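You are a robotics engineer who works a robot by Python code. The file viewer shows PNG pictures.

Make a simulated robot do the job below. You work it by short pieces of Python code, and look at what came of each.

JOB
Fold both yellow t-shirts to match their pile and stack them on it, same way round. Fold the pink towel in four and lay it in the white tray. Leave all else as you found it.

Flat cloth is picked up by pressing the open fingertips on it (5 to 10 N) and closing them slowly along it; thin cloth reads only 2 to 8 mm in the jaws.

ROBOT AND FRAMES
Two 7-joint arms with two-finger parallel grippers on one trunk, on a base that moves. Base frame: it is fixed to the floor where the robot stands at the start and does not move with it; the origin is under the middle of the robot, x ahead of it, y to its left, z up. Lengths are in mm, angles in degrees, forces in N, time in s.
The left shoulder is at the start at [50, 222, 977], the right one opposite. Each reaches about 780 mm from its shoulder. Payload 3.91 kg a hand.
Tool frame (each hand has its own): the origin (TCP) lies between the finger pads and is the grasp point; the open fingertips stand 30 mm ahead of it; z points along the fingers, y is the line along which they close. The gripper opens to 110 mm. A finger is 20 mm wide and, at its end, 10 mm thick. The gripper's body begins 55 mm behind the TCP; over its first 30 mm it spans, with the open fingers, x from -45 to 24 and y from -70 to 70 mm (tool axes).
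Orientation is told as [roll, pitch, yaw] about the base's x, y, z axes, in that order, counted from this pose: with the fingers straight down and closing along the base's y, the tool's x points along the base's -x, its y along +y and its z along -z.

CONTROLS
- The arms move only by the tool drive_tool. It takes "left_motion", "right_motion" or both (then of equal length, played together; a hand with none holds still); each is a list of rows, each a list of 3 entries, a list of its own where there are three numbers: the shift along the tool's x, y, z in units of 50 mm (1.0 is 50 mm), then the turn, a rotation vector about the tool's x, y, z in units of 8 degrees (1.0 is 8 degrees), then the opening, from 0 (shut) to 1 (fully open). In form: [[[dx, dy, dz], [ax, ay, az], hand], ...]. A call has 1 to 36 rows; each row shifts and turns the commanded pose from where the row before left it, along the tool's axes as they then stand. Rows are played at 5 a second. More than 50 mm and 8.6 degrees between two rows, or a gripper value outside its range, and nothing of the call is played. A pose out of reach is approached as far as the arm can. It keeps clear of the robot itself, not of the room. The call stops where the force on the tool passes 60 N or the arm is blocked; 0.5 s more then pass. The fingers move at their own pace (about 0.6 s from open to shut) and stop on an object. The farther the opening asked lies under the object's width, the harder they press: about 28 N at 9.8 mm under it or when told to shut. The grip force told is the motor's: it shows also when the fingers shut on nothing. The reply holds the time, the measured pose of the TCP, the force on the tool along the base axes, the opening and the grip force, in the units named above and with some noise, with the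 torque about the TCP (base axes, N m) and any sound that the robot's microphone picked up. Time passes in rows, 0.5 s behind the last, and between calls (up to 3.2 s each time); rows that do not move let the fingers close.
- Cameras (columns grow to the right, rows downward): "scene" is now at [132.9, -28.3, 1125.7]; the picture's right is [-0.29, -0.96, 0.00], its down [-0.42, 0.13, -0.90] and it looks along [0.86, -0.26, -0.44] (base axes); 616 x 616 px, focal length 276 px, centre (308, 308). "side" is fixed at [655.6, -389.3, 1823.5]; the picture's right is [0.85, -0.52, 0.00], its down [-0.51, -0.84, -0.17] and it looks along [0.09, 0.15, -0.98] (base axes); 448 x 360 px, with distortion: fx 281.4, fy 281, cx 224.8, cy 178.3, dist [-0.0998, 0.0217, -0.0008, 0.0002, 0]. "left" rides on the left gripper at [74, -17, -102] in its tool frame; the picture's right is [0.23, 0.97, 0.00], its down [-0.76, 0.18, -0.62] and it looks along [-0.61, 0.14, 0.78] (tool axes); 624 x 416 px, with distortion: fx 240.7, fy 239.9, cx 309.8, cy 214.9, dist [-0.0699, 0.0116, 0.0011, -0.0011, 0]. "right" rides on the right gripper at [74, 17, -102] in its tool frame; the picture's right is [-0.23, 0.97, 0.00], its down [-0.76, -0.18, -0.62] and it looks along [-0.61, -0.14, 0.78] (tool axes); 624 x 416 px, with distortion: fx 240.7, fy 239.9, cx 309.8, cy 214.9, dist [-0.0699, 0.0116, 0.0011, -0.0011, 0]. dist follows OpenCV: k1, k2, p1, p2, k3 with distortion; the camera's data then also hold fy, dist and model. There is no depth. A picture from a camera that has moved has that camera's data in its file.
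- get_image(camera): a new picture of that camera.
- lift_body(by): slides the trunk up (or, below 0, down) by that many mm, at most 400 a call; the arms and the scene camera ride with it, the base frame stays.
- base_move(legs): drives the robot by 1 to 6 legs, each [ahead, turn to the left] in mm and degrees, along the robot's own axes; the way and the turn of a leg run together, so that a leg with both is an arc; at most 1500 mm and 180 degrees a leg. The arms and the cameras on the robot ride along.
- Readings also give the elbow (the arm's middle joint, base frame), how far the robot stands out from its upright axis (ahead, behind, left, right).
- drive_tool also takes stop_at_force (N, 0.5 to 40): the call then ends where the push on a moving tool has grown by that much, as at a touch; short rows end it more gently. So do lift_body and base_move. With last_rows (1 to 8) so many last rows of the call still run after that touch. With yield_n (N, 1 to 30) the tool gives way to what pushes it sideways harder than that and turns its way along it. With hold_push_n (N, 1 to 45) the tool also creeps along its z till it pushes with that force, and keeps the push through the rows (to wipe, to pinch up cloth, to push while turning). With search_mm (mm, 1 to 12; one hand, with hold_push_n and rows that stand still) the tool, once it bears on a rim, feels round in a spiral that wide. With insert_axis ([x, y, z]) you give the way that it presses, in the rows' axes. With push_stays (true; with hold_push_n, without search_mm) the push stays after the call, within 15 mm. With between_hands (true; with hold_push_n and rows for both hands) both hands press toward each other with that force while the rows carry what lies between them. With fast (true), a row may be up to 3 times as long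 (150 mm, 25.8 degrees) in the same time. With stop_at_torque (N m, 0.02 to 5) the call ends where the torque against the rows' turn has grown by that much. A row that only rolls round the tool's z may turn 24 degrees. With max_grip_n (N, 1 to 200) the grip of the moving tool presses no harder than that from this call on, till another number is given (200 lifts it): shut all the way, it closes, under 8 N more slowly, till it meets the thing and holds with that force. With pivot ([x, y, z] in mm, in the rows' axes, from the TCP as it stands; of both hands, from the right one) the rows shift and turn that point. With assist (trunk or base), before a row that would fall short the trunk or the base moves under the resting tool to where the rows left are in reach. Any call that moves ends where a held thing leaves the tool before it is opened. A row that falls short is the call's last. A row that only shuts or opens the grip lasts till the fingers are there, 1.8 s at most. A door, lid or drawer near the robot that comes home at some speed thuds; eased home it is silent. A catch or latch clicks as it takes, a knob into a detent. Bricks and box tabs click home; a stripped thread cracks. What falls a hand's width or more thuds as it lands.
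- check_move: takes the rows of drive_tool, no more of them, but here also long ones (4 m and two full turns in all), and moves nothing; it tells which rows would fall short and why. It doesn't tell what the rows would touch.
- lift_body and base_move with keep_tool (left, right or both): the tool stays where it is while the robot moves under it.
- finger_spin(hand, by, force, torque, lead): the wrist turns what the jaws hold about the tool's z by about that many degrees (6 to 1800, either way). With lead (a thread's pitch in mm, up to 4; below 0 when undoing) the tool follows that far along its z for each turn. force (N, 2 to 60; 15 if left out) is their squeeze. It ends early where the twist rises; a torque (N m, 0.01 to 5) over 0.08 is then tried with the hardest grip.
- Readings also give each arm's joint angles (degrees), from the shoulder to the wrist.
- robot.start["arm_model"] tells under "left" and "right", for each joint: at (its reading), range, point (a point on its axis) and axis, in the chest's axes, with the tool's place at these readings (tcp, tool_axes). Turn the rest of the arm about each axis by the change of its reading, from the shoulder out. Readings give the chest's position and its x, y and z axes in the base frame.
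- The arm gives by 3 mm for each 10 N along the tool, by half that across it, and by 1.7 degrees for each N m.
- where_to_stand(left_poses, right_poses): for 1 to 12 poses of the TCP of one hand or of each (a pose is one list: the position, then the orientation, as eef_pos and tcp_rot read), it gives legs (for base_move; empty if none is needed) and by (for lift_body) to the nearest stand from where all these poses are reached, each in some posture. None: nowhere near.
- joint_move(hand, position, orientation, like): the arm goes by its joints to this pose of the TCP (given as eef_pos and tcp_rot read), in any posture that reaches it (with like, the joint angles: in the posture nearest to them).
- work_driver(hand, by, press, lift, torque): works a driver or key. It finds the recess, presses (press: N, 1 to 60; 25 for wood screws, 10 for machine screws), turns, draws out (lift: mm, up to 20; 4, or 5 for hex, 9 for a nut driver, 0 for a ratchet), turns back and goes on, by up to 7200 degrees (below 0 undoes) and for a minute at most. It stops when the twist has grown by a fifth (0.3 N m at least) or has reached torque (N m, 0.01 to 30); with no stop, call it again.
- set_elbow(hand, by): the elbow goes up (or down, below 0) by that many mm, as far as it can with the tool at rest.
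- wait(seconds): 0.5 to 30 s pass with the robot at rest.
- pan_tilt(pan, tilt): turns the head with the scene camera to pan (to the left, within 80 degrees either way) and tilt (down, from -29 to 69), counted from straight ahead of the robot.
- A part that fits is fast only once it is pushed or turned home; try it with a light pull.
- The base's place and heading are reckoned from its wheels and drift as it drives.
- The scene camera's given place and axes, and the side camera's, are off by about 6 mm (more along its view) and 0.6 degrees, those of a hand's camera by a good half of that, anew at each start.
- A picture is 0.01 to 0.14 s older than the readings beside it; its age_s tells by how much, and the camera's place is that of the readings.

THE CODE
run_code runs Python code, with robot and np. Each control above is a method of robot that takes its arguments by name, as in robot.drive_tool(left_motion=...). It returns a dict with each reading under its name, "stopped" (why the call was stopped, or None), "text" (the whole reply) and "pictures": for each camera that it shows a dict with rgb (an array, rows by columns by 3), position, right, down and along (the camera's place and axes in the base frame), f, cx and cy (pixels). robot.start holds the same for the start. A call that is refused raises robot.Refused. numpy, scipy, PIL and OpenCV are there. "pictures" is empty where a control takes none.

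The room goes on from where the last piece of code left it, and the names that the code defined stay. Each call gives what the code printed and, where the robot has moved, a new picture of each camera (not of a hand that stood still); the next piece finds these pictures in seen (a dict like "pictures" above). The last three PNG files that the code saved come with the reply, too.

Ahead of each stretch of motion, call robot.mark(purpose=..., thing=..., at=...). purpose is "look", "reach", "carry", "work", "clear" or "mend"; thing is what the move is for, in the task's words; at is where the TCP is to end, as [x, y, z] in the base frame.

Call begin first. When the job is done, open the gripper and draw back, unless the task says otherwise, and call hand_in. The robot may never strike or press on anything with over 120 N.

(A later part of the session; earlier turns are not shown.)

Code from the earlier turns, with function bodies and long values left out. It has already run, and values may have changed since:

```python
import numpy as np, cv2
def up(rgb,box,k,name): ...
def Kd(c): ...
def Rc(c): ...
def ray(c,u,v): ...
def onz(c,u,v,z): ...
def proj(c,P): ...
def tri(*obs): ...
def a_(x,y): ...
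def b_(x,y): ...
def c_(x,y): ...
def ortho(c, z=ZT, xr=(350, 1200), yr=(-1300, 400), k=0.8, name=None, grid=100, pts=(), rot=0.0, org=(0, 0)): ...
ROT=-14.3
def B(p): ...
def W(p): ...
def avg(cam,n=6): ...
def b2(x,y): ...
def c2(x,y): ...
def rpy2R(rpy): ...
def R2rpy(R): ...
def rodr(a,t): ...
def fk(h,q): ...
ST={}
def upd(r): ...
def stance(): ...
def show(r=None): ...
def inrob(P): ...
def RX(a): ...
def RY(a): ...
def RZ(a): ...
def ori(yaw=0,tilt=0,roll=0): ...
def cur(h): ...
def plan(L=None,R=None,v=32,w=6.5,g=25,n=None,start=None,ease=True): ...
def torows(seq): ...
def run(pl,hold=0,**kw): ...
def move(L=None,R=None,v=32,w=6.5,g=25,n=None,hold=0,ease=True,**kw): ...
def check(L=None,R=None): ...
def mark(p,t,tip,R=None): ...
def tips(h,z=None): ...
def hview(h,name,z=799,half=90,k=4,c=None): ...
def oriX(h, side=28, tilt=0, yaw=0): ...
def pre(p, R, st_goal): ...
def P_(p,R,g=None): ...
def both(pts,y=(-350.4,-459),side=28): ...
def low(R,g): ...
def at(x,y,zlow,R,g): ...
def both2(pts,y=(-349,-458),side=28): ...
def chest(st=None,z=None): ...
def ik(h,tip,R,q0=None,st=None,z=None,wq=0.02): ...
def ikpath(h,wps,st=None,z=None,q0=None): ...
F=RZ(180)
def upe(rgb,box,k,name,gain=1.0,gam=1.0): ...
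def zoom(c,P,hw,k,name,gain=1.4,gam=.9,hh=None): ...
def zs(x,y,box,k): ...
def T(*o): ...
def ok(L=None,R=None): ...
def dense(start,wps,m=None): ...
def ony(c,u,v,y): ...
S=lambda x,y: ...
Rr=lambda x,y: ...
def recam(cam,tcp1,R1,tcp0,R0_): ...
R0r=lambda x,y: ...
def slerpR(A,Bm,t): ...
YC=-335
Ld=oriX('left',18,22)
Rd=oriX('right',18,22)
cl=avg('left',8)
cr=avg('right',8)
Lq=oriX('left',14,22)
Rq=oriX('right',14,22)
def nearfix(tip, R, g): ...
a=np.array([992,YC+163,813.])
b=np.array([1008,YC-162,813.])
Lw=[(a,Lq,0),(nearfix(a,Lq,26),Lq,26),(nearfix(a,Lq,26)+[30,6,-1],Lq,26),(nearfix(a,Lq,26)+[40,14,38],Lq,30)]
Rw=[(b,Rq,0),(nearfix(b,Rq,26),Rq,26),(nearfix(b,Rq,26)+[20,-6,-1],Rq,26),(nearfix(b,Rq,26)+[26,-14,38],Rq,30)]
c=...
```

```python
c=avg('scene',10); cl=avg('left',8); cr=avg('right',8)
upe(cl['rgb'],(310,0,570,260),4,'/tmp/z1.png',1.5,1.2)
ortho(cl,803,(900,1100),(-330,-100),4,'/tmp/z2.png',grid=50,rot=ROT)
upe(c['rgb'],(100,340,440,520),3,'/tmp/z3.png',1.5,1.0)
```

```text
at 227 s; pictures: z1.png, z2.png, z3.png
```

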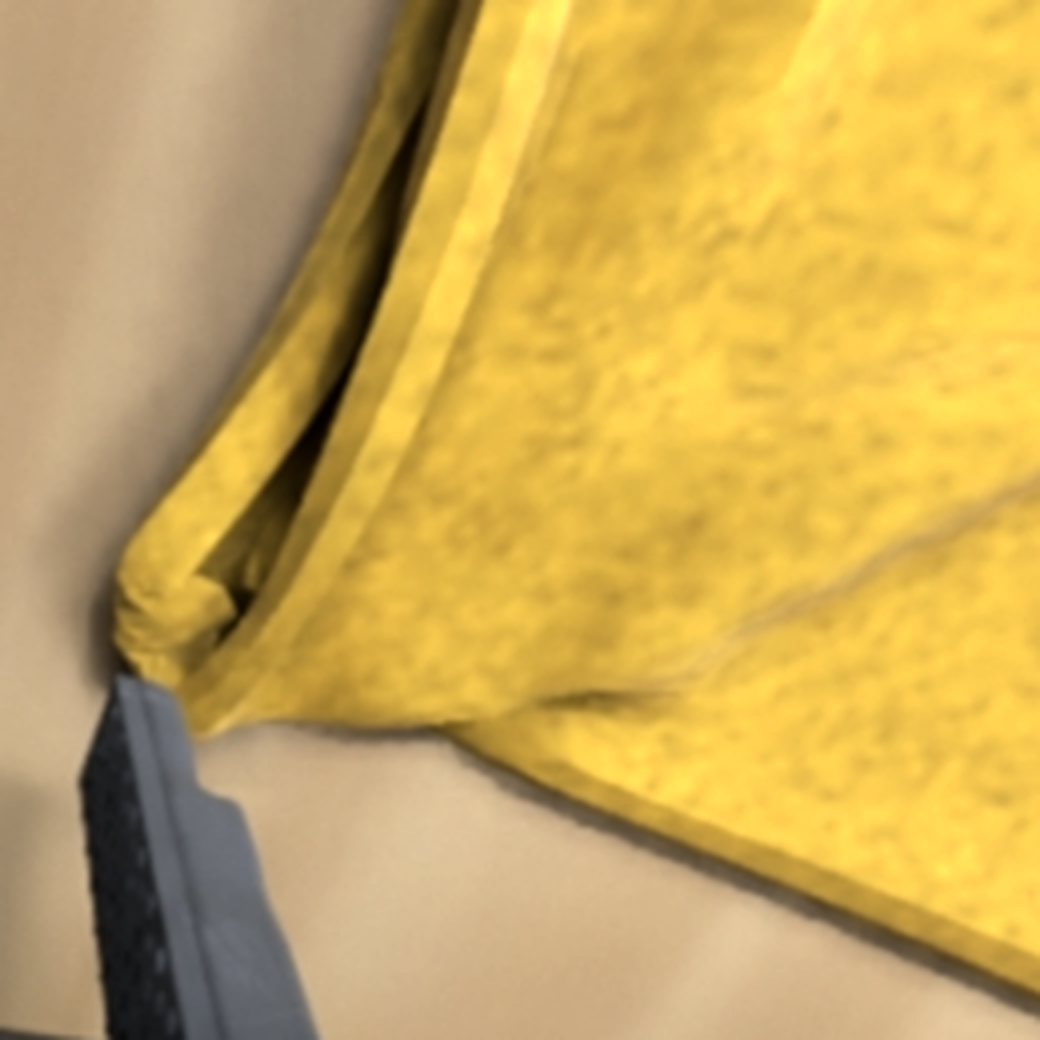

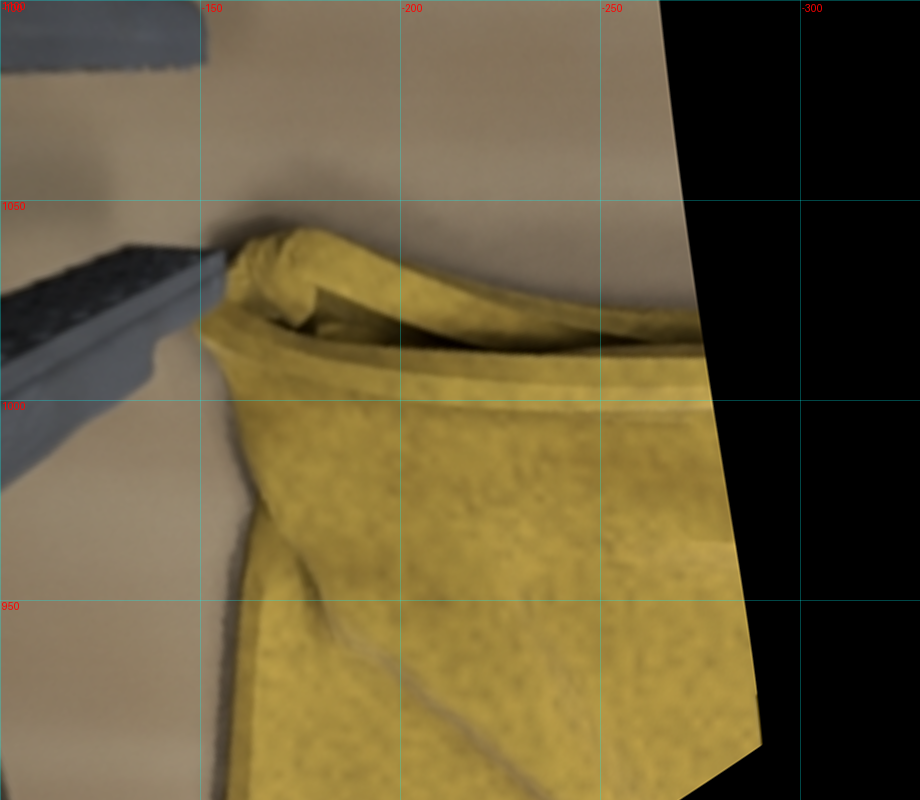

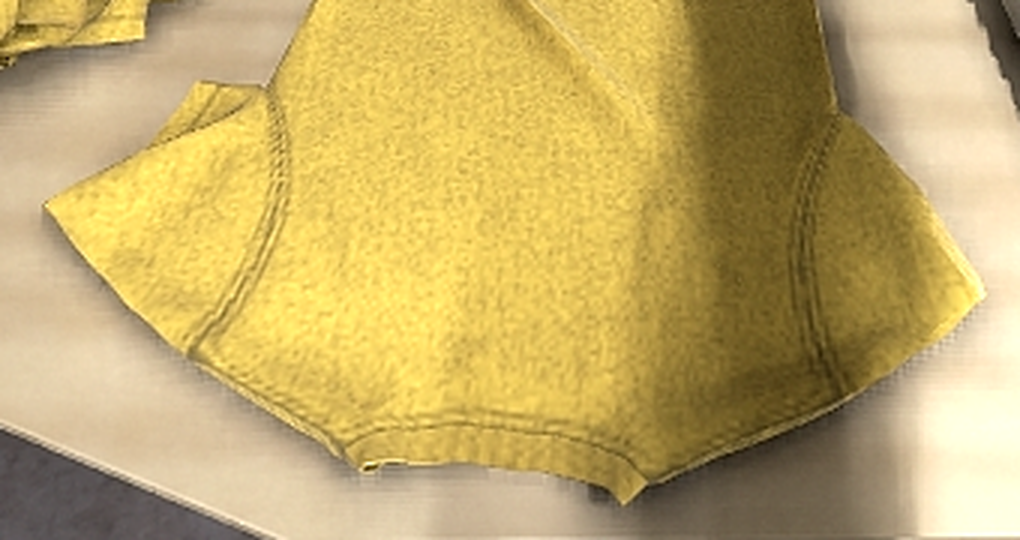

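```python
ortho(c,836,(860,1180),(-1020,-660),2.5,'/tmp/z1.png',grid=50,rot=ROT)
ortho(cr,802,(880,1110),(-580,-380),4,'/tmp/z2.png',grid=50,rot=ROT)
for h in ('left','right'):
    tp=tips(h); print([np.round(proj(c,W(p)),1) for p in tp[[2,3,6,7]]])
upe(c['rgb'],(180,235,400,300),5,'/tmp/z3.png',1.3,1.0)
```

```text
[array([[223.2, 273.9]]), array([[215.6, 275. ]]), array([[225.5, 256.7]]), array([[218.1, 258. ]])]
[array([[362.5, 255.9]]), array([[369.9, 257. ]]), array([[364.6, 272.3]]), array([[372.3, 273.2]])]
at 227 s; pictures: z1.png, z2.png, z3.png
```

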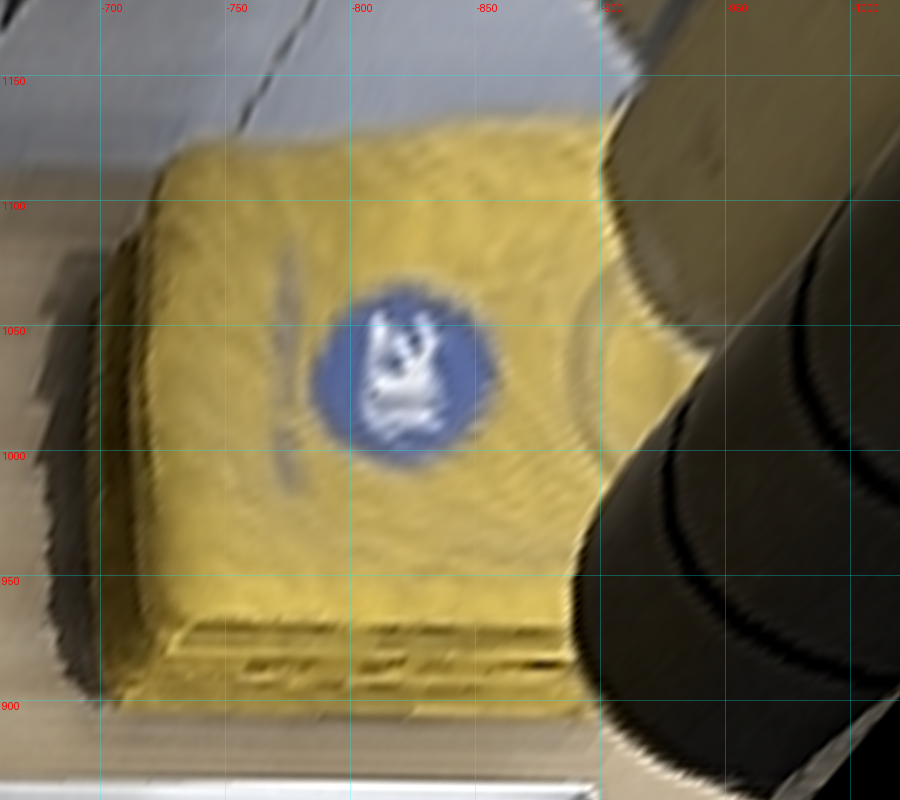

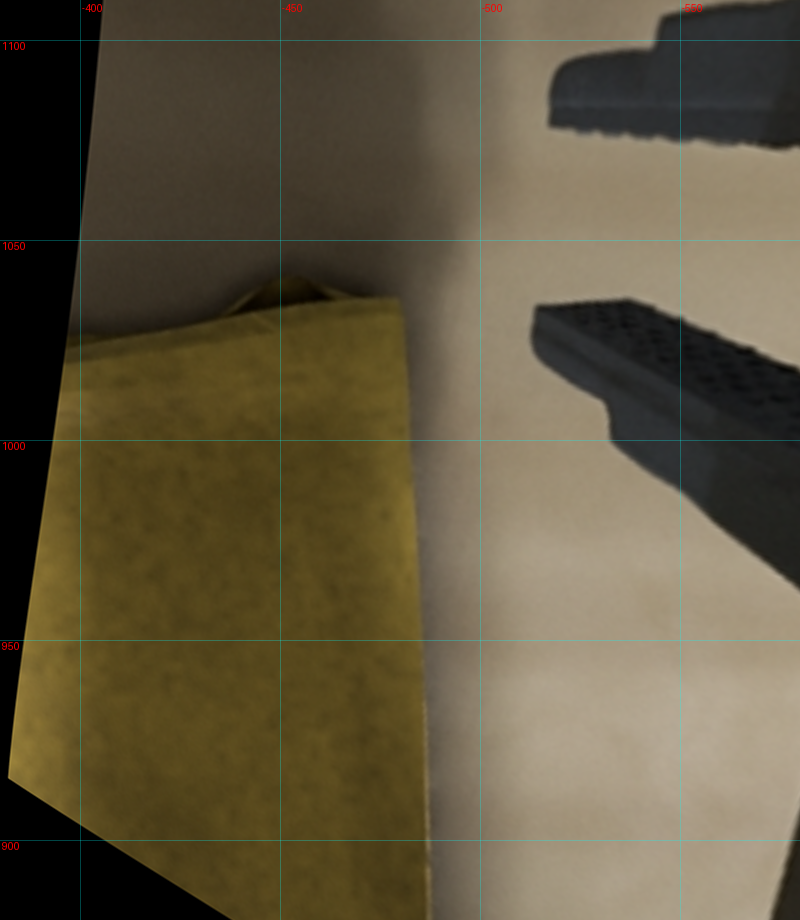

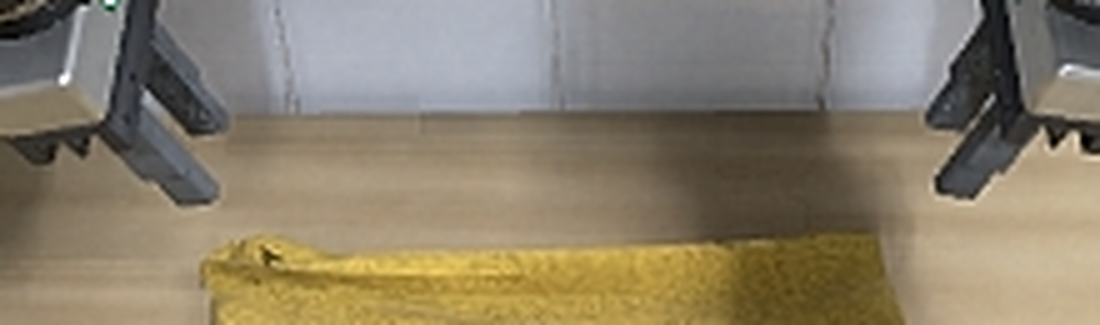

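```python
O=np.array([570,-305.]); TH=-3.7
def SP(s_,t_,z_): 
    v=RZ(TH)@np.array([s_,t_,0]); return np.array([O[0]+v[0],O[1]+v[1],z_])
def ST_(p): return (RZ(-TH)@np.array([p[0]-O[0],p[1]-O[1],0]))[:2]
for nm_,p in (('R hem',(1035,-480)),('R armpit',(755,-490)),('R sleeve',(648,-541)),('L hem',(1020,-152)),('L edge',(950,-158)),('L armpit',(780,-145)),('L sleeve',(703,-46)),('Lsh',(624,-154)),('Rsh',(600,-458))): print(nm_,ST_(p))
qL=np.array(ST['left_joint angles']); qR=np.array(ST['right_joint angles'])
g1=np.array([381,-364,-27.])
print('right fold')
ikpath('left',[(SP(462,-135,803),ori(TH,20)),(SP(462,-165,812),ori(TH,20)),(SP(462,-70,820),ori(TH,20,-20)),(SP(462,-20,820),ori(TH,20,-20))],st=g1,q0=qL)
for fl in (np.eye(3),F):
    ikpath('right',[(SP(96,-215,803),ori(TH,0)@fl),(SP(96,-10,820),ori(TH,0,-22)@fl),(SP(96,40,820),ori(TH,0,-22)@fl)],st=g1,q0=qR)
g2=np.array([392,-362,28.])
print('left fold')
for fl in (np.eye(3),F):
    ikpath('right',[(SP(440,160,803),ori(TH,20)@fl),(SP(440,60,820),ori(TH,20,20)@fl),(SP(440,20,820),ori(TH,20,20)@fl)],st=g2,q0=qR)
    ikpath('left',[(SP(112,250,803),ori(TH,0)@fl),(SP(112,-25,820),ori(TH,0,22)@fl),(SP(112,-70,820),ori(TH,0,22)@fl)],st=g2,q0=qL)
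print(ori(0,0,20)[:,2])
```

```text
R hem [ 475.3 -144.6]
R armpit [ 196.6 -172.7]
R sleeve [  93.1 -230.5]
L hem [439.2 181.7]
L edge [369.7 171.2]
L armpit [199.2 173.2]
L sleeve [116. 267.]
Lsh [ 44.1 154.2]
Rsh [  39.8 -150.7]
right fold
[1022. -470.  803.] q [  91.   24. -112.   66. -100.   63. -109.] err 0.0 0.0 elb [ 823. -221. 1102.] wr [ 947. -465. 1010.]
[1020. -499.  812.] q [  91.   19. -111.   61.  -99.   65. -110.] err 0.0 0.0 elb [ 819. -249. 1101.] wr [ 945. -495. 1019.]
[1027. -405.  820.] q [  90.   49. -107.   84.  -98.   46. -113.] err 0.0 0.0 elb [ 810.  -95. 1098.] wr [ 956. -329. 1014.]
[1030. -355.  820.] q [  90.   57. -107.   87.  -96.   46. -119.] err 0.0 0.0 elb [ 794.  -58. 1099.] wr [ 959. -279. 1014.]
[ 652. -526.  803.] q [ 100.   15. -116.  116.  -92.   65. -104.] err 0.0 0.0 elb [ 556. -769. 1145.] wr [ 652. -526. 1023.]
[ 665. -321.  820.] q [  66.  -22.  -90.   89. -115.  110.  -95.] err 29.2 10.2 elb [ 602. -580.  995.] wr [ 658. -299. 1030.]
[ 668. -271.  820.] q [  65.  -22.  -90.   90. -116.  103.  -94.] err 51.4 18.6 elb [ 601. -579.  993.] wr [ 653. -298. 1031.]
[ 652. -526.  803.] q [  95.   17. -111.  116.  -95.   70.   76.] err 0.0 0.0 elb [ 551. -778. 1122.] wr [ 652. -526. 1023.]
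[ 665. -321.  820.] q [  66.  -22.  -90.   89. -115.  110.   85.] err 29.2 10.2 elb [ 602. -580.  995.] wr [ 658. -299. 1030.]
[ 668. -271.  820.] q [  65.  -22.  -90.   90. -116.  103.   86.] err 51.4 18.6 elb [ 601. -579.  993.] wr [ 652. -298. 1031.]
left fold
[1019. -174.  803.] q [  91.    6. -120.   47.  -89.   64. -104.] err 0.0 0.0 elb [ 810. -407. 1102.] wr [ 944. -169. 1010.]
[1013. -274.  820.] q [  97.   41. -118.   88. -104.   45.  -88.] err 0.0 0.0 elb [ 834. -586. 1126.] wr [ 933. -339. 1014.]
[1010. -313.  820.] q [  99.   48. -120.   94. -106.   44.  -90.] err 0.0 0.0 elb [ 825. -623. 1127.] wr [ 931. -379. 1014.]
[698. -63. 803.] q [  93.   34. -109.  106.  -93.   72. -140.] err 0.0 0.0 elb [ 486.  113. 1111.] wr [ 698.  -63. 1023.]
[ 680. -337.  820.] q [  74.  -22.  -96.   88. -109.  111. -101.] err 0.1 0.0 elb [ 621. -136. 1031.] wr [ 675. -419. 1024.]
[ 677. -382.  820.] q [  64.  -22.  -90.   90. -119.  114. -103.] err 20.0 6.8 elb [ 607. -143.  990.] wr [ 663. -424. 1028.]
[1019. -174.  803.] q [  92.    6. -122.   47.  -86.   63.   76.] err 0.0 0.0 elb [ 809. -405. 1106.] wr [ 944. -169. 1010.]
[1013. -274.  820.] q [  99.   40. -121.   88. -103.   43.   92.] err 0.0 0.0 elb [ 834. -583. 1132.] wr [ 933. -339. 1014.]
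[1010. -313.  820.] q [ 101.   48. -123.   94. -105.   43.   91.] err 0.0 0.0 elb [ 825. -620. 1134.] wr [ 931. -379. 1014.]
[698. -63. 803.] q [  89.   35. -105.  106.  -95.   76.   40.] err 0.0 0.0 elb [ 483.  115. 1096.] wr [ 698.  -63. 1023.]
[ 680. -337.  820.] q [  75.  -22.  -96.   88. -108.  111.   79.] err 0.0 0.0 elb [ 621. -136. 1032.] wr [ 675. -419. 1024.]
[ 677. -382.  820.] q [  64.  -22.  -90.   90. -119.  114.   77.] err 19.9 6.8 elb [ 607. -143.  990.] wr [ 663. -424. 1028.]
[ 0.   0.3 -0.9]
at 227 s; pictures: none, as the robot has not moved
```

```python
g1=np.array([383,-362,-18.])
RLf=ori(TH,20); RRn=ori(TH,0)@F
pl_,Rl=pre([1015,-465,848],RLf,g1); pr_,Rr_=pre([652,-528,850],RRn,g1)
Lw=[(pl_,Rl,40)]; Rw=[([880,-470,885],slerpR(cur('right')[1],Rr_,.45),35),(pr_,Rr_,40)]
print(pl_,pr_)
if ok(Lw,Rw):
    mark('reach','yellow t-shirt',[1020,-467,803],RLf)
    r=move(Lw,Rw,v=40,w=7.5)
    r=robot.base_move(legs=[[40,-17.3]]); upd(r); show(r)
    cl=hview('left','/tmp/z1.png',z=805,half=80,k=5); cr=hview('right','/tmp/z2.png',z=806,half=80,k=5)
    print(cur('left')[0],cur('right')[0])
```

```text
[ 977.8 -266.1  848. ] [ 650.  -434.2  850. ]
check: every row is in reach
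t 230.7 stop None stance [ 343.8 -355.7   -0.7] chest z 1105.0
  left p [ 966.9 -268.8  876.3] rpyB [  0.2 -19.7  13.8] F [ 2.4  0.6 -0.1] gap 39.0 gf 0.1 elb [ 694.3  -96.5 1114. ] q [  93.   12. -107.   59.  -97.   68. -115.]
  right p [ 650.3 -433.6  878.8] rpyB [   0.1    0.1 -166.3] F [ 3.  -0.6 -1.4] gap 40.1 gf 0.1 elb [ 649.2 -676.6 1224. ] q [ 117.   21. -124.  127.  -82.   57.   81.]
  tip left [ 976.7 -266.3  848.1] err [-1.2 -0.2  0.1] ang 0.4 rows 13
  tip right [ 650.4 -433.6  848.8] err [ 0.4  0.6 -1.2] ang 0.2 rows 13
["left joints allow a turn about the tool's z of: [50.0, -290.0]", "right joints allow a turn about the tool's z of: [110.0, -250.0]", 'stops so far: 1']
t 232.3 stop None stance [ 385.3 -361.6  -18. ] chest z 1105.0
  left p [1005.1 -461.2  875.6] rpyB [  0.1 -19.7  -3.7] F [ 1.2 -0.9  0.1] gap 39.0 gf 0.0 elb [ 794.8 -215.4 1114. ] q [  93.   12. -107.   59.  -97.   68. -115.]
  right p [ 654.  -526.3  878.7] rpyB [  0.2   0.2 176.1] F [ 1.1 -1.8 -0.6] gap 40.1 gf 0.1 elb [ 581.1 -757.9 1224. ] q [ 117.   21. -124.  127.  -82.   57.   82.]
[1015.2 -461.8  847.4] [ 654.1 -526.4  848.7]
at 232 s; pictures: scene, right, left, side, z1.png, z2.png
```

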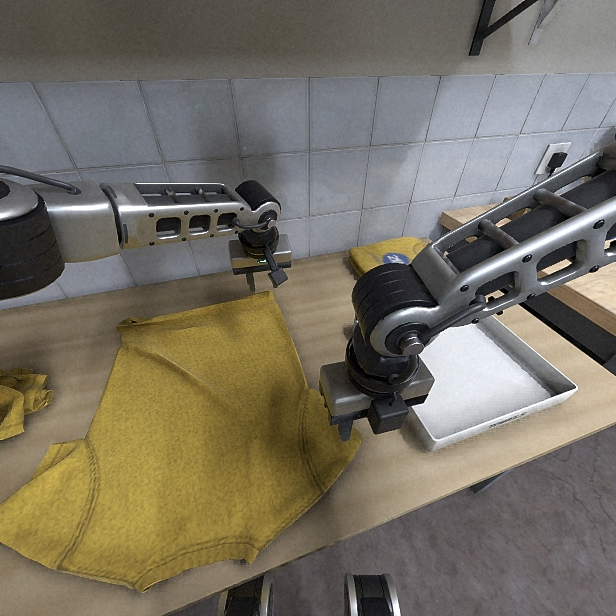

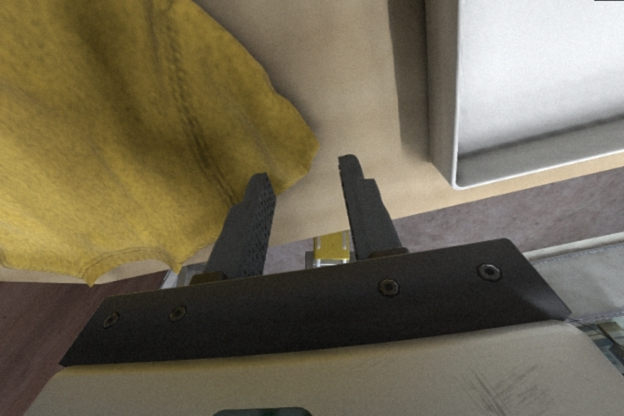

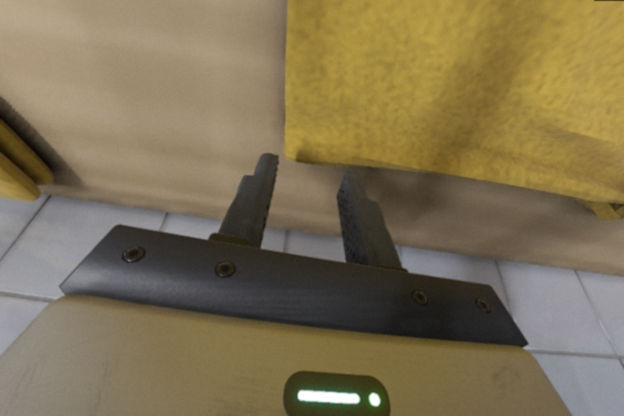

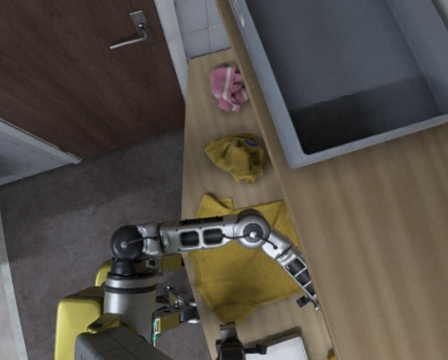

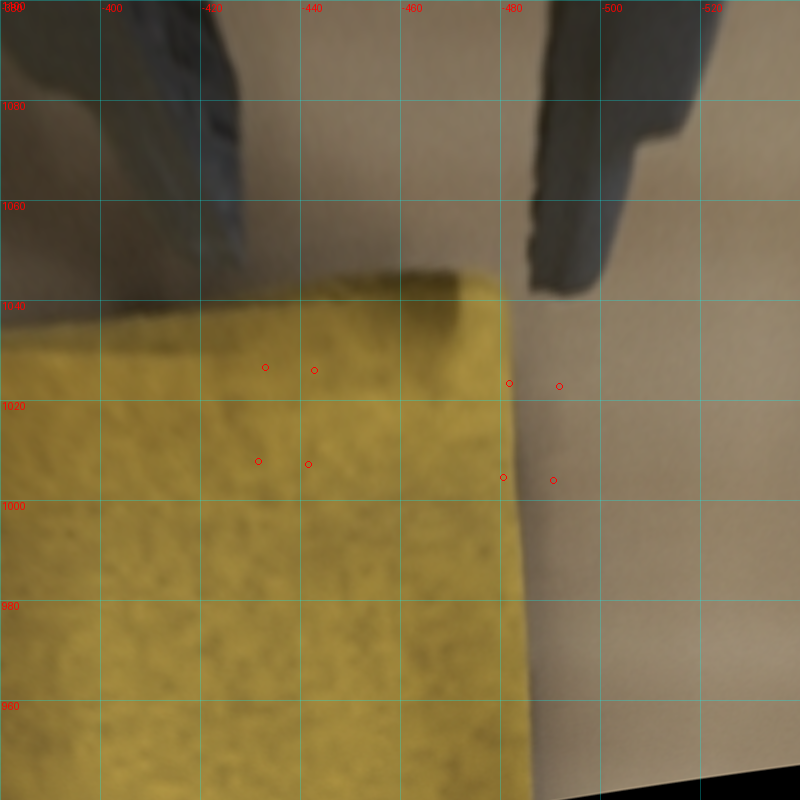

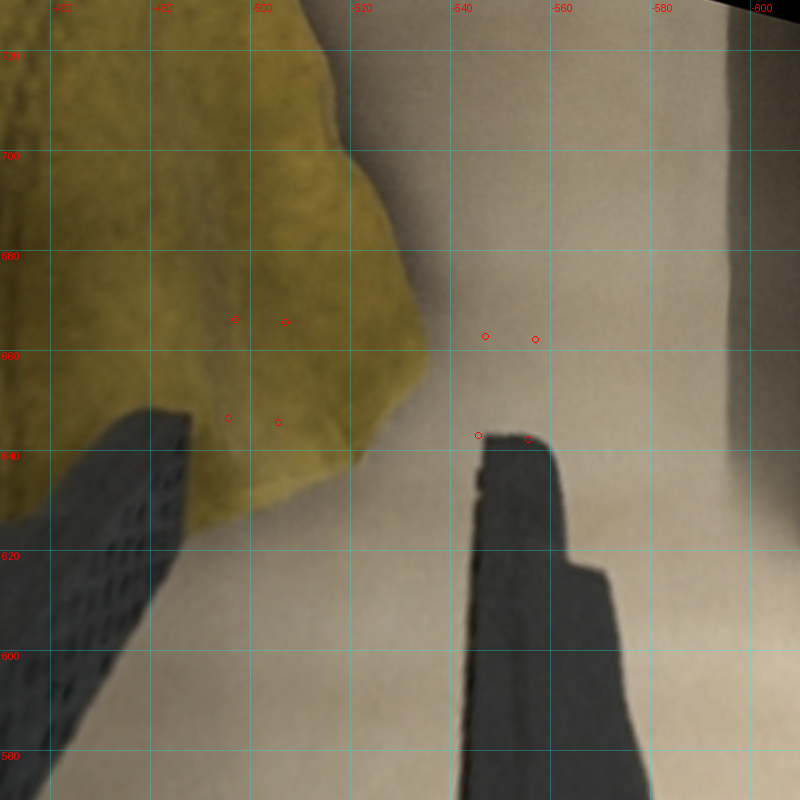

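```python
def pinch(L=None,R=None,sh=20,force=7,dL=None,dR=None):
    # L,R: (x,y,zlow,Rot,opening); dL,dR: unit vector toward the inner finger
    A={h:a for h,a in (('L',L),('R',R)) if a}
    w1={h:[at(a[0],a[1],a[2]+4,a[3],a[4])] for h,a in A.items()}
    r=move(v=18,**w1)
    w2={h:[at(a[0],a[1],a[2],a[3],a[4])] for h,a in A.items()}
    r=move(n=2,hold=4,hold_push_n=force,**w2)
    w3={}
    for h,a in A.items():
        p,R_,g=cur('left' if h=='L' else 'right'); d=np.array(dL if h=='L' else dR,float)
        w3[h]=[(p+d*(a[4]/2 if sh is None else sh),R_,0)]
    r=move(n=8,ease=False,hold=3,hold_push_n=force,**w3)
    return r
tdir=RZ(TH)@np.array([0,1.,0])
mark('work','yellow t-shirt',[1027,-448,803],RLf)
r=pinch((1027,-468.5,803,RLf,40),(657,-521.5,805,RRn,40),sh=18,dL=tdir,dR=tdir)
```

```text
t 233.5 stop None stance [ 385.4 -361.6  -18. ] chest z 1105.0
  left p [1016.6 -468.   838.3] rpyB [  0.  -20.1  -3.7] F [1.1 0.4 0.1] gap 39.0 gf 0.1 elb [ 791.5 -234.8 1089. ] q [  88.    9. -108.   51.  -98.   64. -118.]
  right p [ 657.3 -521.   838.9] rpyB [  0.2   0.1 176.1] F [ 0.4 -2.2  3.2] gap 40.1 gf 0.1 elb [ 601.1 -746.7 1199. ] q [ 111.   18. -128.  124.  -89.   54.   85.]
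  tip left [1026.9 -468.7  810.1] err [-0.1 -0.2 -0.3] ang 0.1 rows 4
  tip right [ 657.3 -521.1  808.9] err [ 0.3  0.4 -0.1] ang 0.3 rows 4
["left joints allow a turn about the tool's z of: [50.0, -290.0]", "right joints allow a turn about the tool's z of: [100.0, -250.0]", 'stops so far: 1']
t 234.9 stop None stance [ 385.5 -361.6  -18. ] chest z 1105.1
  left p [1018.2 -468.4  833.5] rpyB [  0.2 -20.3  -3.7] F [0.4 0.4 7.2] gap 39.0 gf 0.1 elb [ 790.3 -238.2 1085. ] q [  87.    8. -108.   49.  -98.   64. -119.]
  right p [ 656.5 -521.6  834. ] rpyB [  0.   -0.2 176.6] F [ 2.1 -2.8  6.2] gap 39.9 gf 0.1 elb [ 602.3 -747.4 1195. ] q [ 111.   18. -128.  124.  -89.   54.   84.]
  tip left [1028.6 -469.   805.4] err [ 1.6 -0.5 -1.1] ang 0.4 rows 6
  tip right [ 656.4 -521.6  804. ] err [-0.6 -0.1 -1. ] ang 0.4 rows 6
['left_mean force: [0.3, 0.24, 7.92]', 'right_mean force: [1.22, -2.53, 4.33]', "left joints allow a turn about the tool's z of: [50.0, -290.0]", "right joints allow a turn about the tool's z of: [90.0, -250.0]", 'stops so far: 1']
t 237.3 stop None stance [ 385.4 -361.6  -18. ] chest z 1105.0
  left p [1020.1 -452.7  833.5] rpyB [ -0.4 -20.4  -3.7] F [ 1.9 -2.5  7.3] gap 3.4 gf 28.3 elb [ 793.9 -219.7 1088. ] q [  88.   12. -108.   54.  -99.   63. -118.]
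  right p [ 657.4 -505.2  834. ] rpyB [ -0.3   0.3 176.6] F [ 2.6 -4.6  6.8] gap 7.8 gf 5.0 elb [ 610.7 -736.  1193. ] q [ 110.   15. -126.  123.  -90.   54.   87.]
  tip left [1030.5 -453.5  805.4] err [ 0.7 -2.5  0. ] ang 0.6 rows 11
  tip right [ 657.6 -505.   804. ] err [ 0.1 -1.4  0. ] ang 0.6 rows 11
['left_mean force: [1.21, -2.73, 7.51]', 'right_mean force: [1.44, -5.09, 6.82]', "left joints allow a turn about the tool's z of: [50.0, -290.0]", "right joints allow a turn about the tool's z of: [80.0, -250.0]", 'stops so far: 1']
at 237 s; pictures: scene, right, left, side
```

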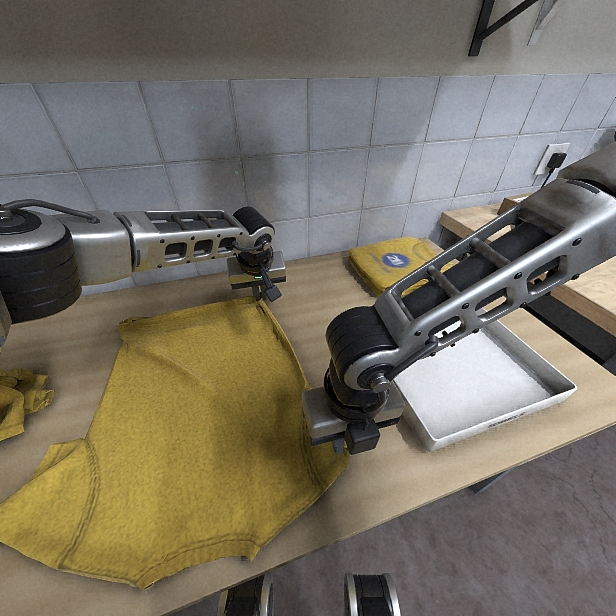

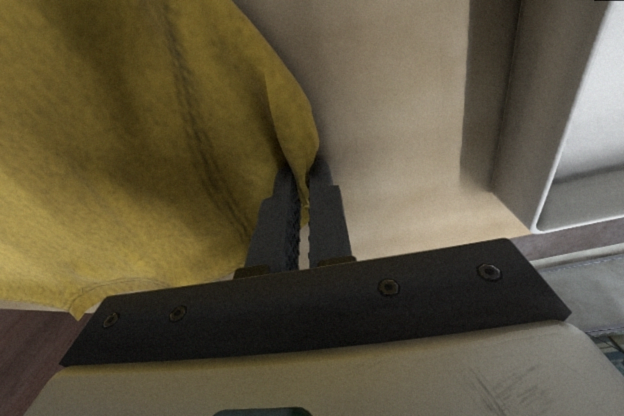

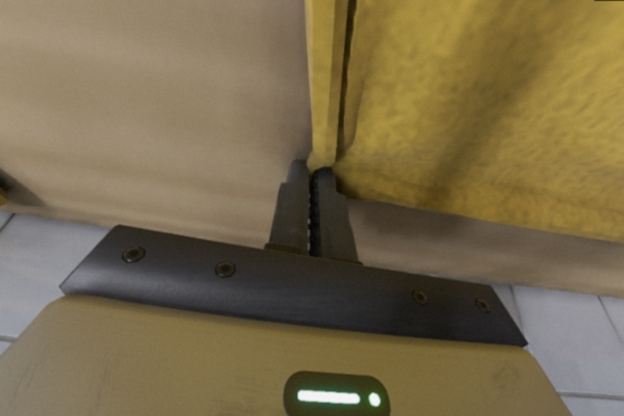

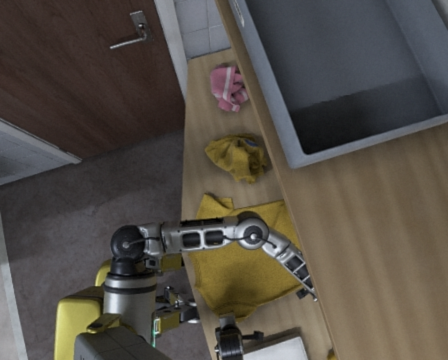

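```python
c=avg('scene',6)
ortho(c,806,(520,1120),(-620,0),1.5,'/tmp/o.png',grid=50,rot=ROT)
ortho(cr,805,(540,800),(-620,-200),2.2,'/tmp/z1.png',grid=50,rot=ROT)
```

```text
at 237 s; pictures: o.png, z1.png
```

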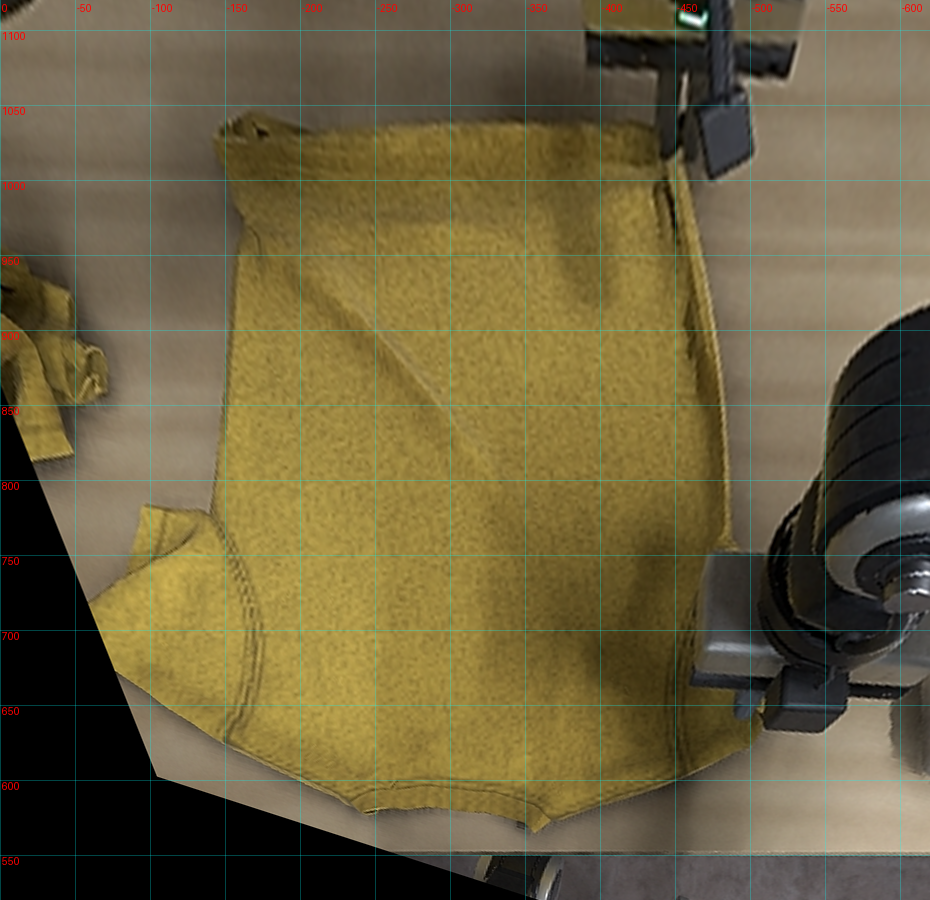

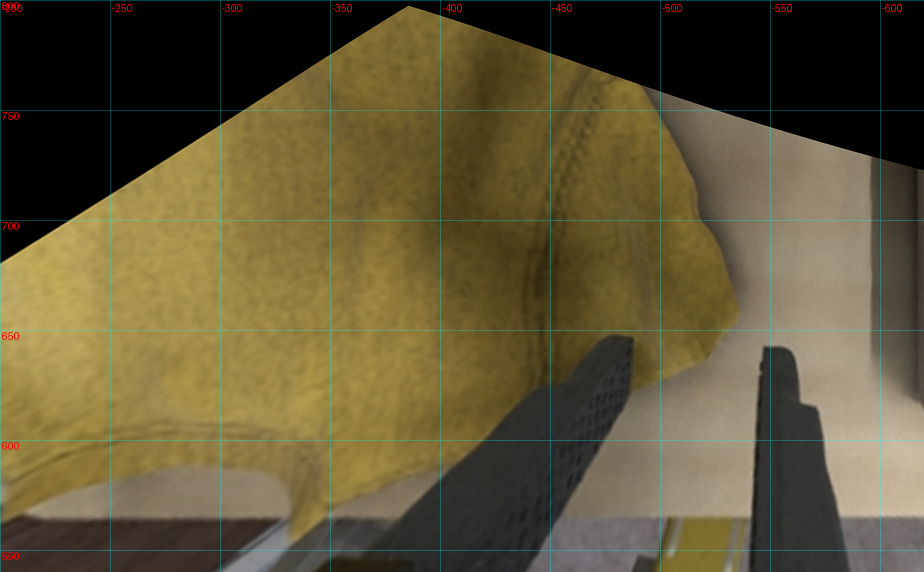

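```python
O=np.array([572,-302.])
sL,tL=ST_(cur('left')[0]); sR,tR=ST_(cur('right')[0]); print(sL,tL,sR,tR)
Lw=[(SP(sL+2,-144,813),ori(TH,20,0),0),(SP(sL+2,-134,829),ori(TH,20,-4),0),(SP(sL+2,-103,841),ori(TH,20,-11),0),(SP(sL+2,-76,833),ori(TH,20,-17),0),(SP(sL+2,-63,820),ori(TH,20,-20),0)]
Rw=[(SP(sR,-196,810),ori(TH,0,0)@F,0),(SP(sR,-172,842),ori(TH,0,-4)@F,0),(SP(sR,-103,866),ori(TH,0,-10)@F,0),(SP(sR,-42,848),ori(TH,0,-10)@F,0),(SP(sR,-10,823),ori(TH,0,-8)@F,0)]
if ok(Lw,Rw):
    mark('work','yellow t-shirt',Lw[-1][0],Lw[-1][1])
    r=move(Lw,Rw,v=16)
    c=avg('scene',4); ortho(c,808,(520,1120),(-620,0),1.5,'/tmp/o.png',grid=50,rot=ROT)
```

```text
467.35879999322725 -121.63583259634943 98.53419333601265 -197.06840114703195
check: every row is in reach
t 241.2 stop None stance [ 385.4 -361.6  -18. ] chest z 1104.6
  left p [1026.8 -382.7  842.4] rpyB [-20.9 -18.2   3.3] F [ 2.2 -1.1  0.6] gap 3.2 gf 27.6 elb [ 790.4 -100.9 1080. ] q [  85.   34. -101.   71.  -94.   49. -123.]
  right p [ 670.4 -312.8  849.7] rpyB [  8.1  -0.3 176.1] F [ 2.4 -1.9  2. ] gap 4.4 gf 28.0 elb [ 658.1 -553.6 1145. ] q [ 100.  -21. -109.   91.  -79.   76.   94.]
  tip left [1036.2 -392.9  815.8] err [-0.1  2.2 -4.2] ang 0.6 rows 17
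  tip right [ 670. -317.  820.] err [ 0.3  1.3 -3. ] ang 0.4 rows 17
["left joints allow a turn about the tool's z of: [50.0, -290.0]", "right joints allow a turn about the tool's z of: [80.0, -260.0]", 'stops so far: 1']
at 242 s; pictures: scene, right, left, side, o.png
```

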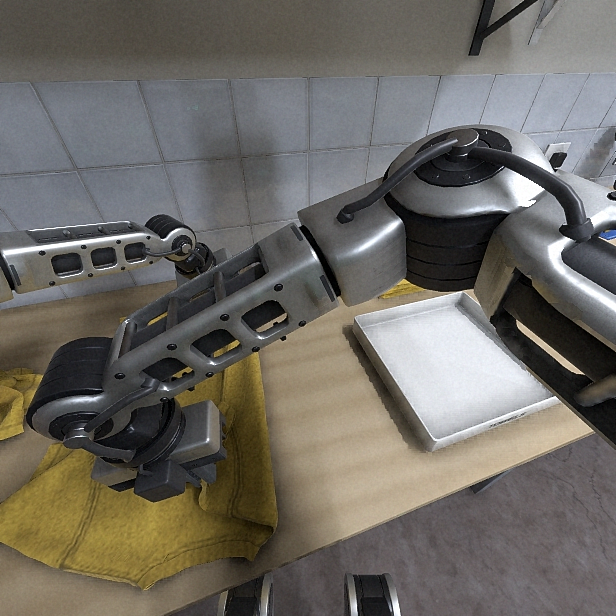

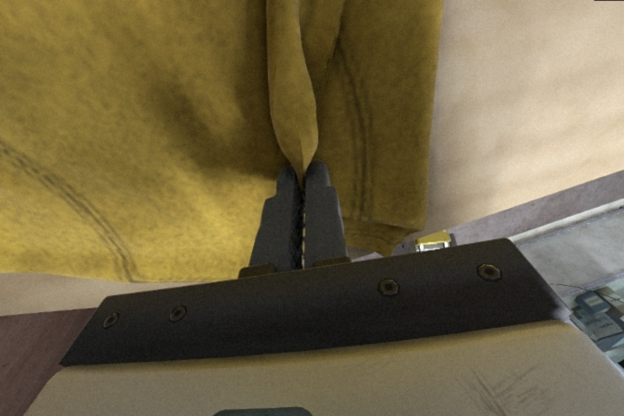

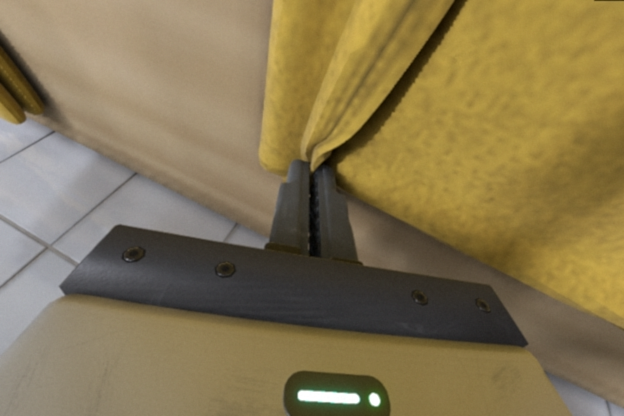

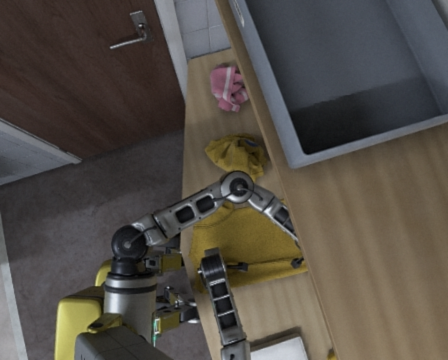

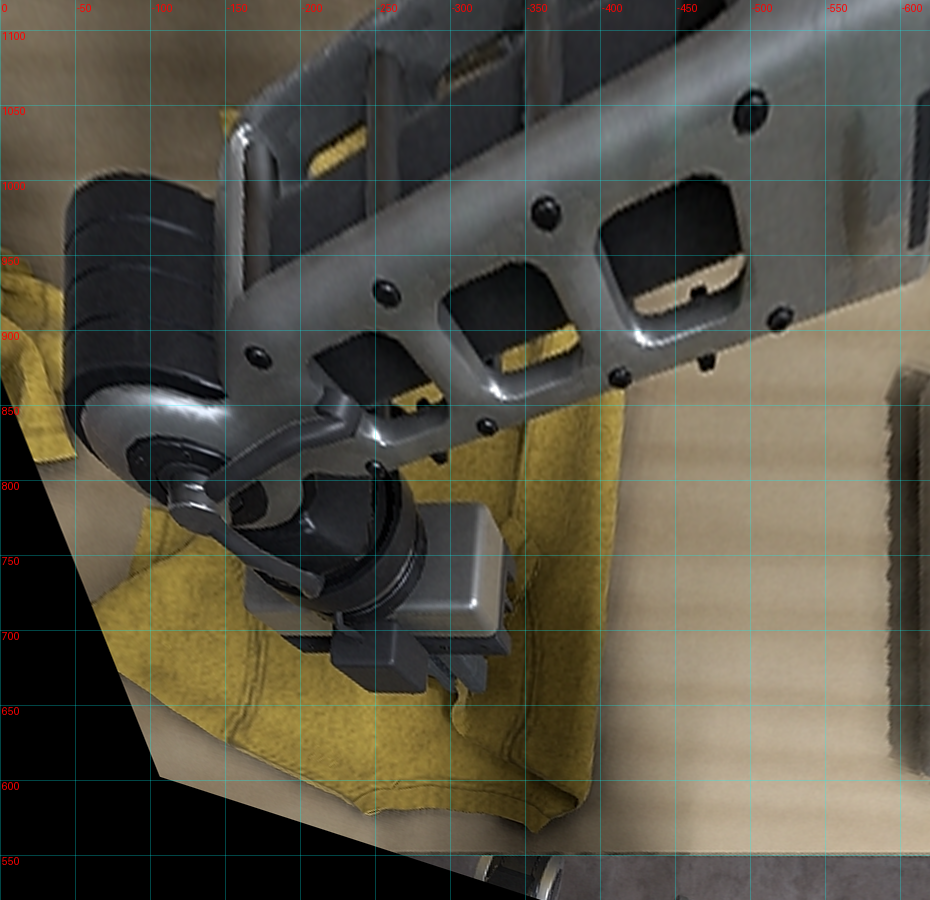

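```python
cl=avg('left',4); cr=avg('right',4)
for u,v in ((264,100),(268,50),(272,5),(261,150)): p=B(onz(cl,u,v,805)); print('L',p,ST_(p))
for u,v in ((441,5),(436,80),(430,160),(426,215)): p=B(onz(cr,u,v,805)); print('R',p,ST_(p))
for u,v in ((277,520),(272,450),(266,400),(260,345),(258,560),(140,590)): p=B(onz(c,u,v,805)); print('S',p,ST_(p))
upe(c['rgb'],(120,320,320,600),3,'/tmp/z1.png',1.5,1.0)
upe(cl['rgb'],(220,0,480,230),3,'/tmp/z2.png',1.3,1.1)
```

```text
L [1003.1 -431.5  805. ] [ 438.6 -101.4]
L [ 976.  -429.8  805. ] [ 411.5 -101.5]
L [ 957.6 -428.5  805. ] [ 393.  -101.4]
L [1041.7 -433.4  805. ] [ 477.2 -100.8]
R [ 735.  -412.2  805. ] [169.7 -99.5]
R [ 698.5 -409.1  805. ] [133.1 -98.8]
R [ 644.6 -405.1  805. ] [ 79.1 -98.2]
R [ 591.4 -402.2  805. ] [ 25.8 -98.8]
S [ 592.9 -391.8  805. ] [ 26.7 -88.3]
S [ 675.4 -403.6  805. ] [109.8 -94.8]
S [ 756.3 -411.2  805. ] [191.  -97.1]
S [ 877.5 -423.8  805. ] [ 312.7 -101.8]
S [ 563.8 -362.9  805. ] [ -4.3 -61.3]
S [ 579.  -238.4  805. ] [ 2.8 63.9]
at 242 s; pictures: z1.png, z2.png
```

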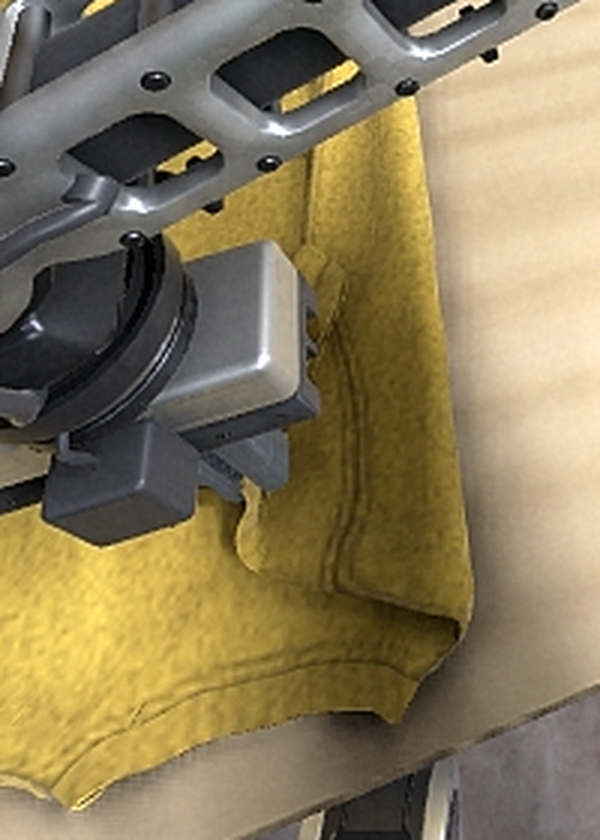

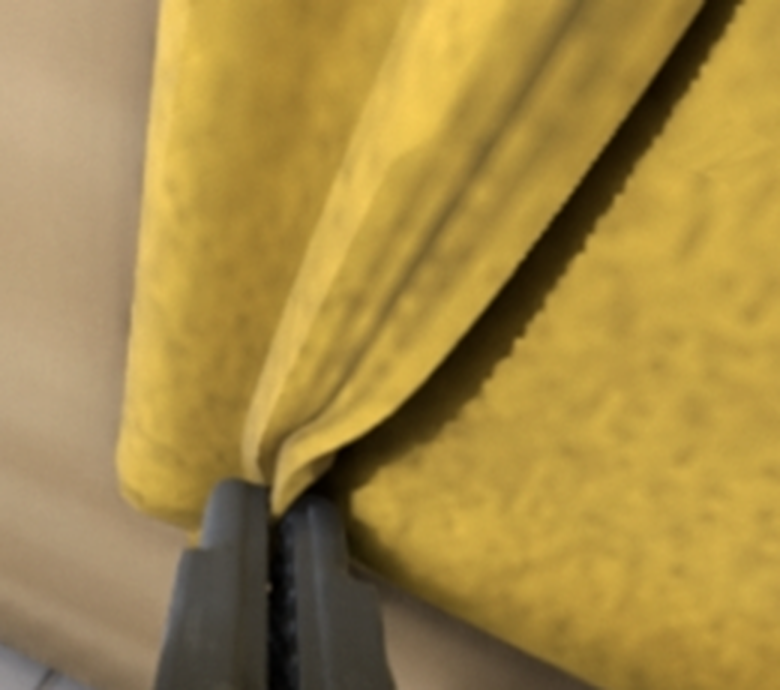

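```python
def atS(s_,t_,zl,R,g):
    p=SP(s_,t_,0); return at(p[0],p[1],zl,R,g)
Lw=[atS(sL+2,-60,812,ori(TH,20,-10),26),atS(sL+2,-36,812,ori(TH,20,3),22),atS(sL+1,-8,812,ori(TH,20,6),22),atS(sL-6,8,850,ori(TH,20,4),30)]
Rw=[atS(sR,-14,817,ori(TH,0,-2)@F,30),atS(sR,14,817,ori(TH,0,6)@F,24),atS(sR,42,816,ori(TH,0,13)@F,24),atS(sR,52,855,ori(TH,0,17)@F,30)]
if ok(Lw,Rw):
    mark('clear','yellow t-shirt',Lw[-1][0],Lw[-1][1])
    r=move(Lw,Rw,v=14,g=12)
```

```text
check: every row is in reach
t 245.4 stop None stance [ 385.5 -361.6  -18. ] chest z 1104.6
  left p [1022.1 -324.9  883.2] rpyB [  4.6 -20.1  -5.2] F [ 2.6 -1.1 -0.5] gap 29.3 gf 0.2 elb [ 791.6 -105.7 1126. ] q [  96.   34. -109.   76. -101.   69. -120.]
  right p [ 673.8 -265.6  891.5] rpyB [-17.   -0.1 176.4] F [ 1.5 -1.8 -2.3] gap 29.3 gf 0.0 elb [ 661.  -601.4 1140. ] q [  98.  -12. -101.   99.  -86.   59.   96.]
  tip left [1032.6 -323.4  855.1] err [-0.3  0.3 -0. ] ang 0.4 rows 12
  tip right [ 674.3 -256.8  862.8] err [ 0.6 -0.4  0.5] ang 0.1 rows 12
["left joints allow a turn about the tool's z of: [50.0, -300.0]", "right joints allow a turn about the tool's z of: [80.0, -260.0]", 'stops so far: 1']
at 245 s; pictures: scene, right, left, side
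```

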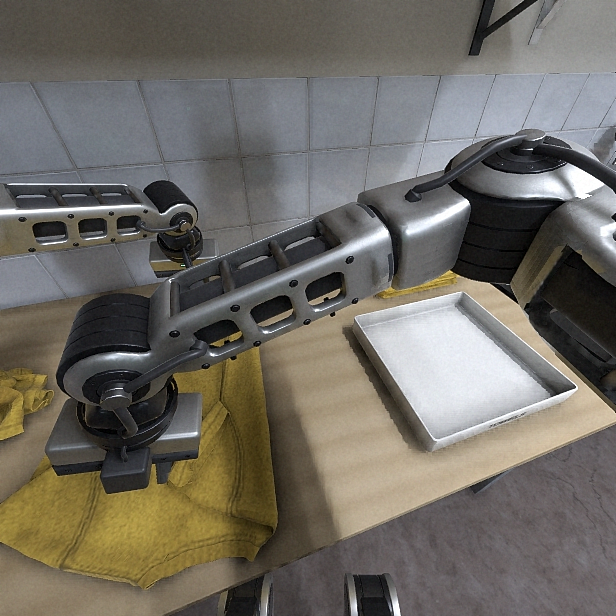

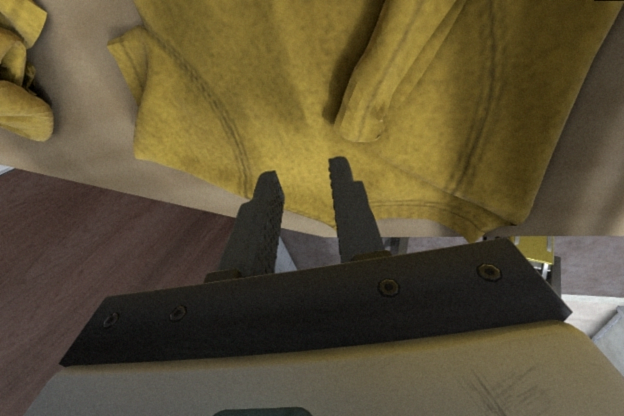

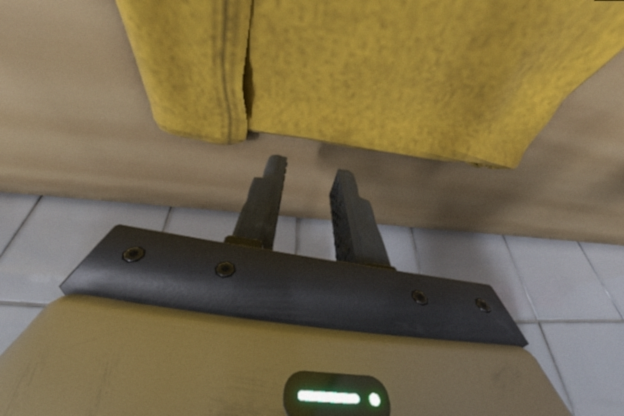

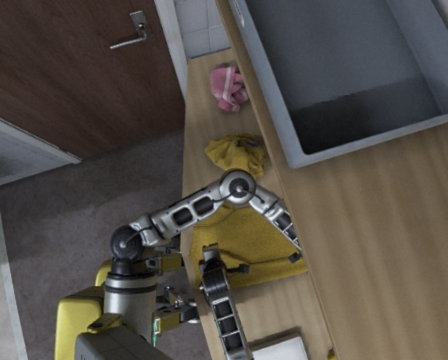

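```python
cl=avg('left',6); cr=avg('right',8); c=avg('scene',8)
upe(cr['rgb'],(300,0,540,240),4,'/tmp/z1.png',1.7,1.1)
upe(c['rgb'],(150,370,290,520),6,'/tmp/z2.png',1.6,1.0)
ortho(cl,806,(900,1100),(-460,-120),2.8,'/tmp/z3.png',grid=50,rot=ROT)
```

```text
at 245 s; pictures: z1.png, z2.png, z3.png
```

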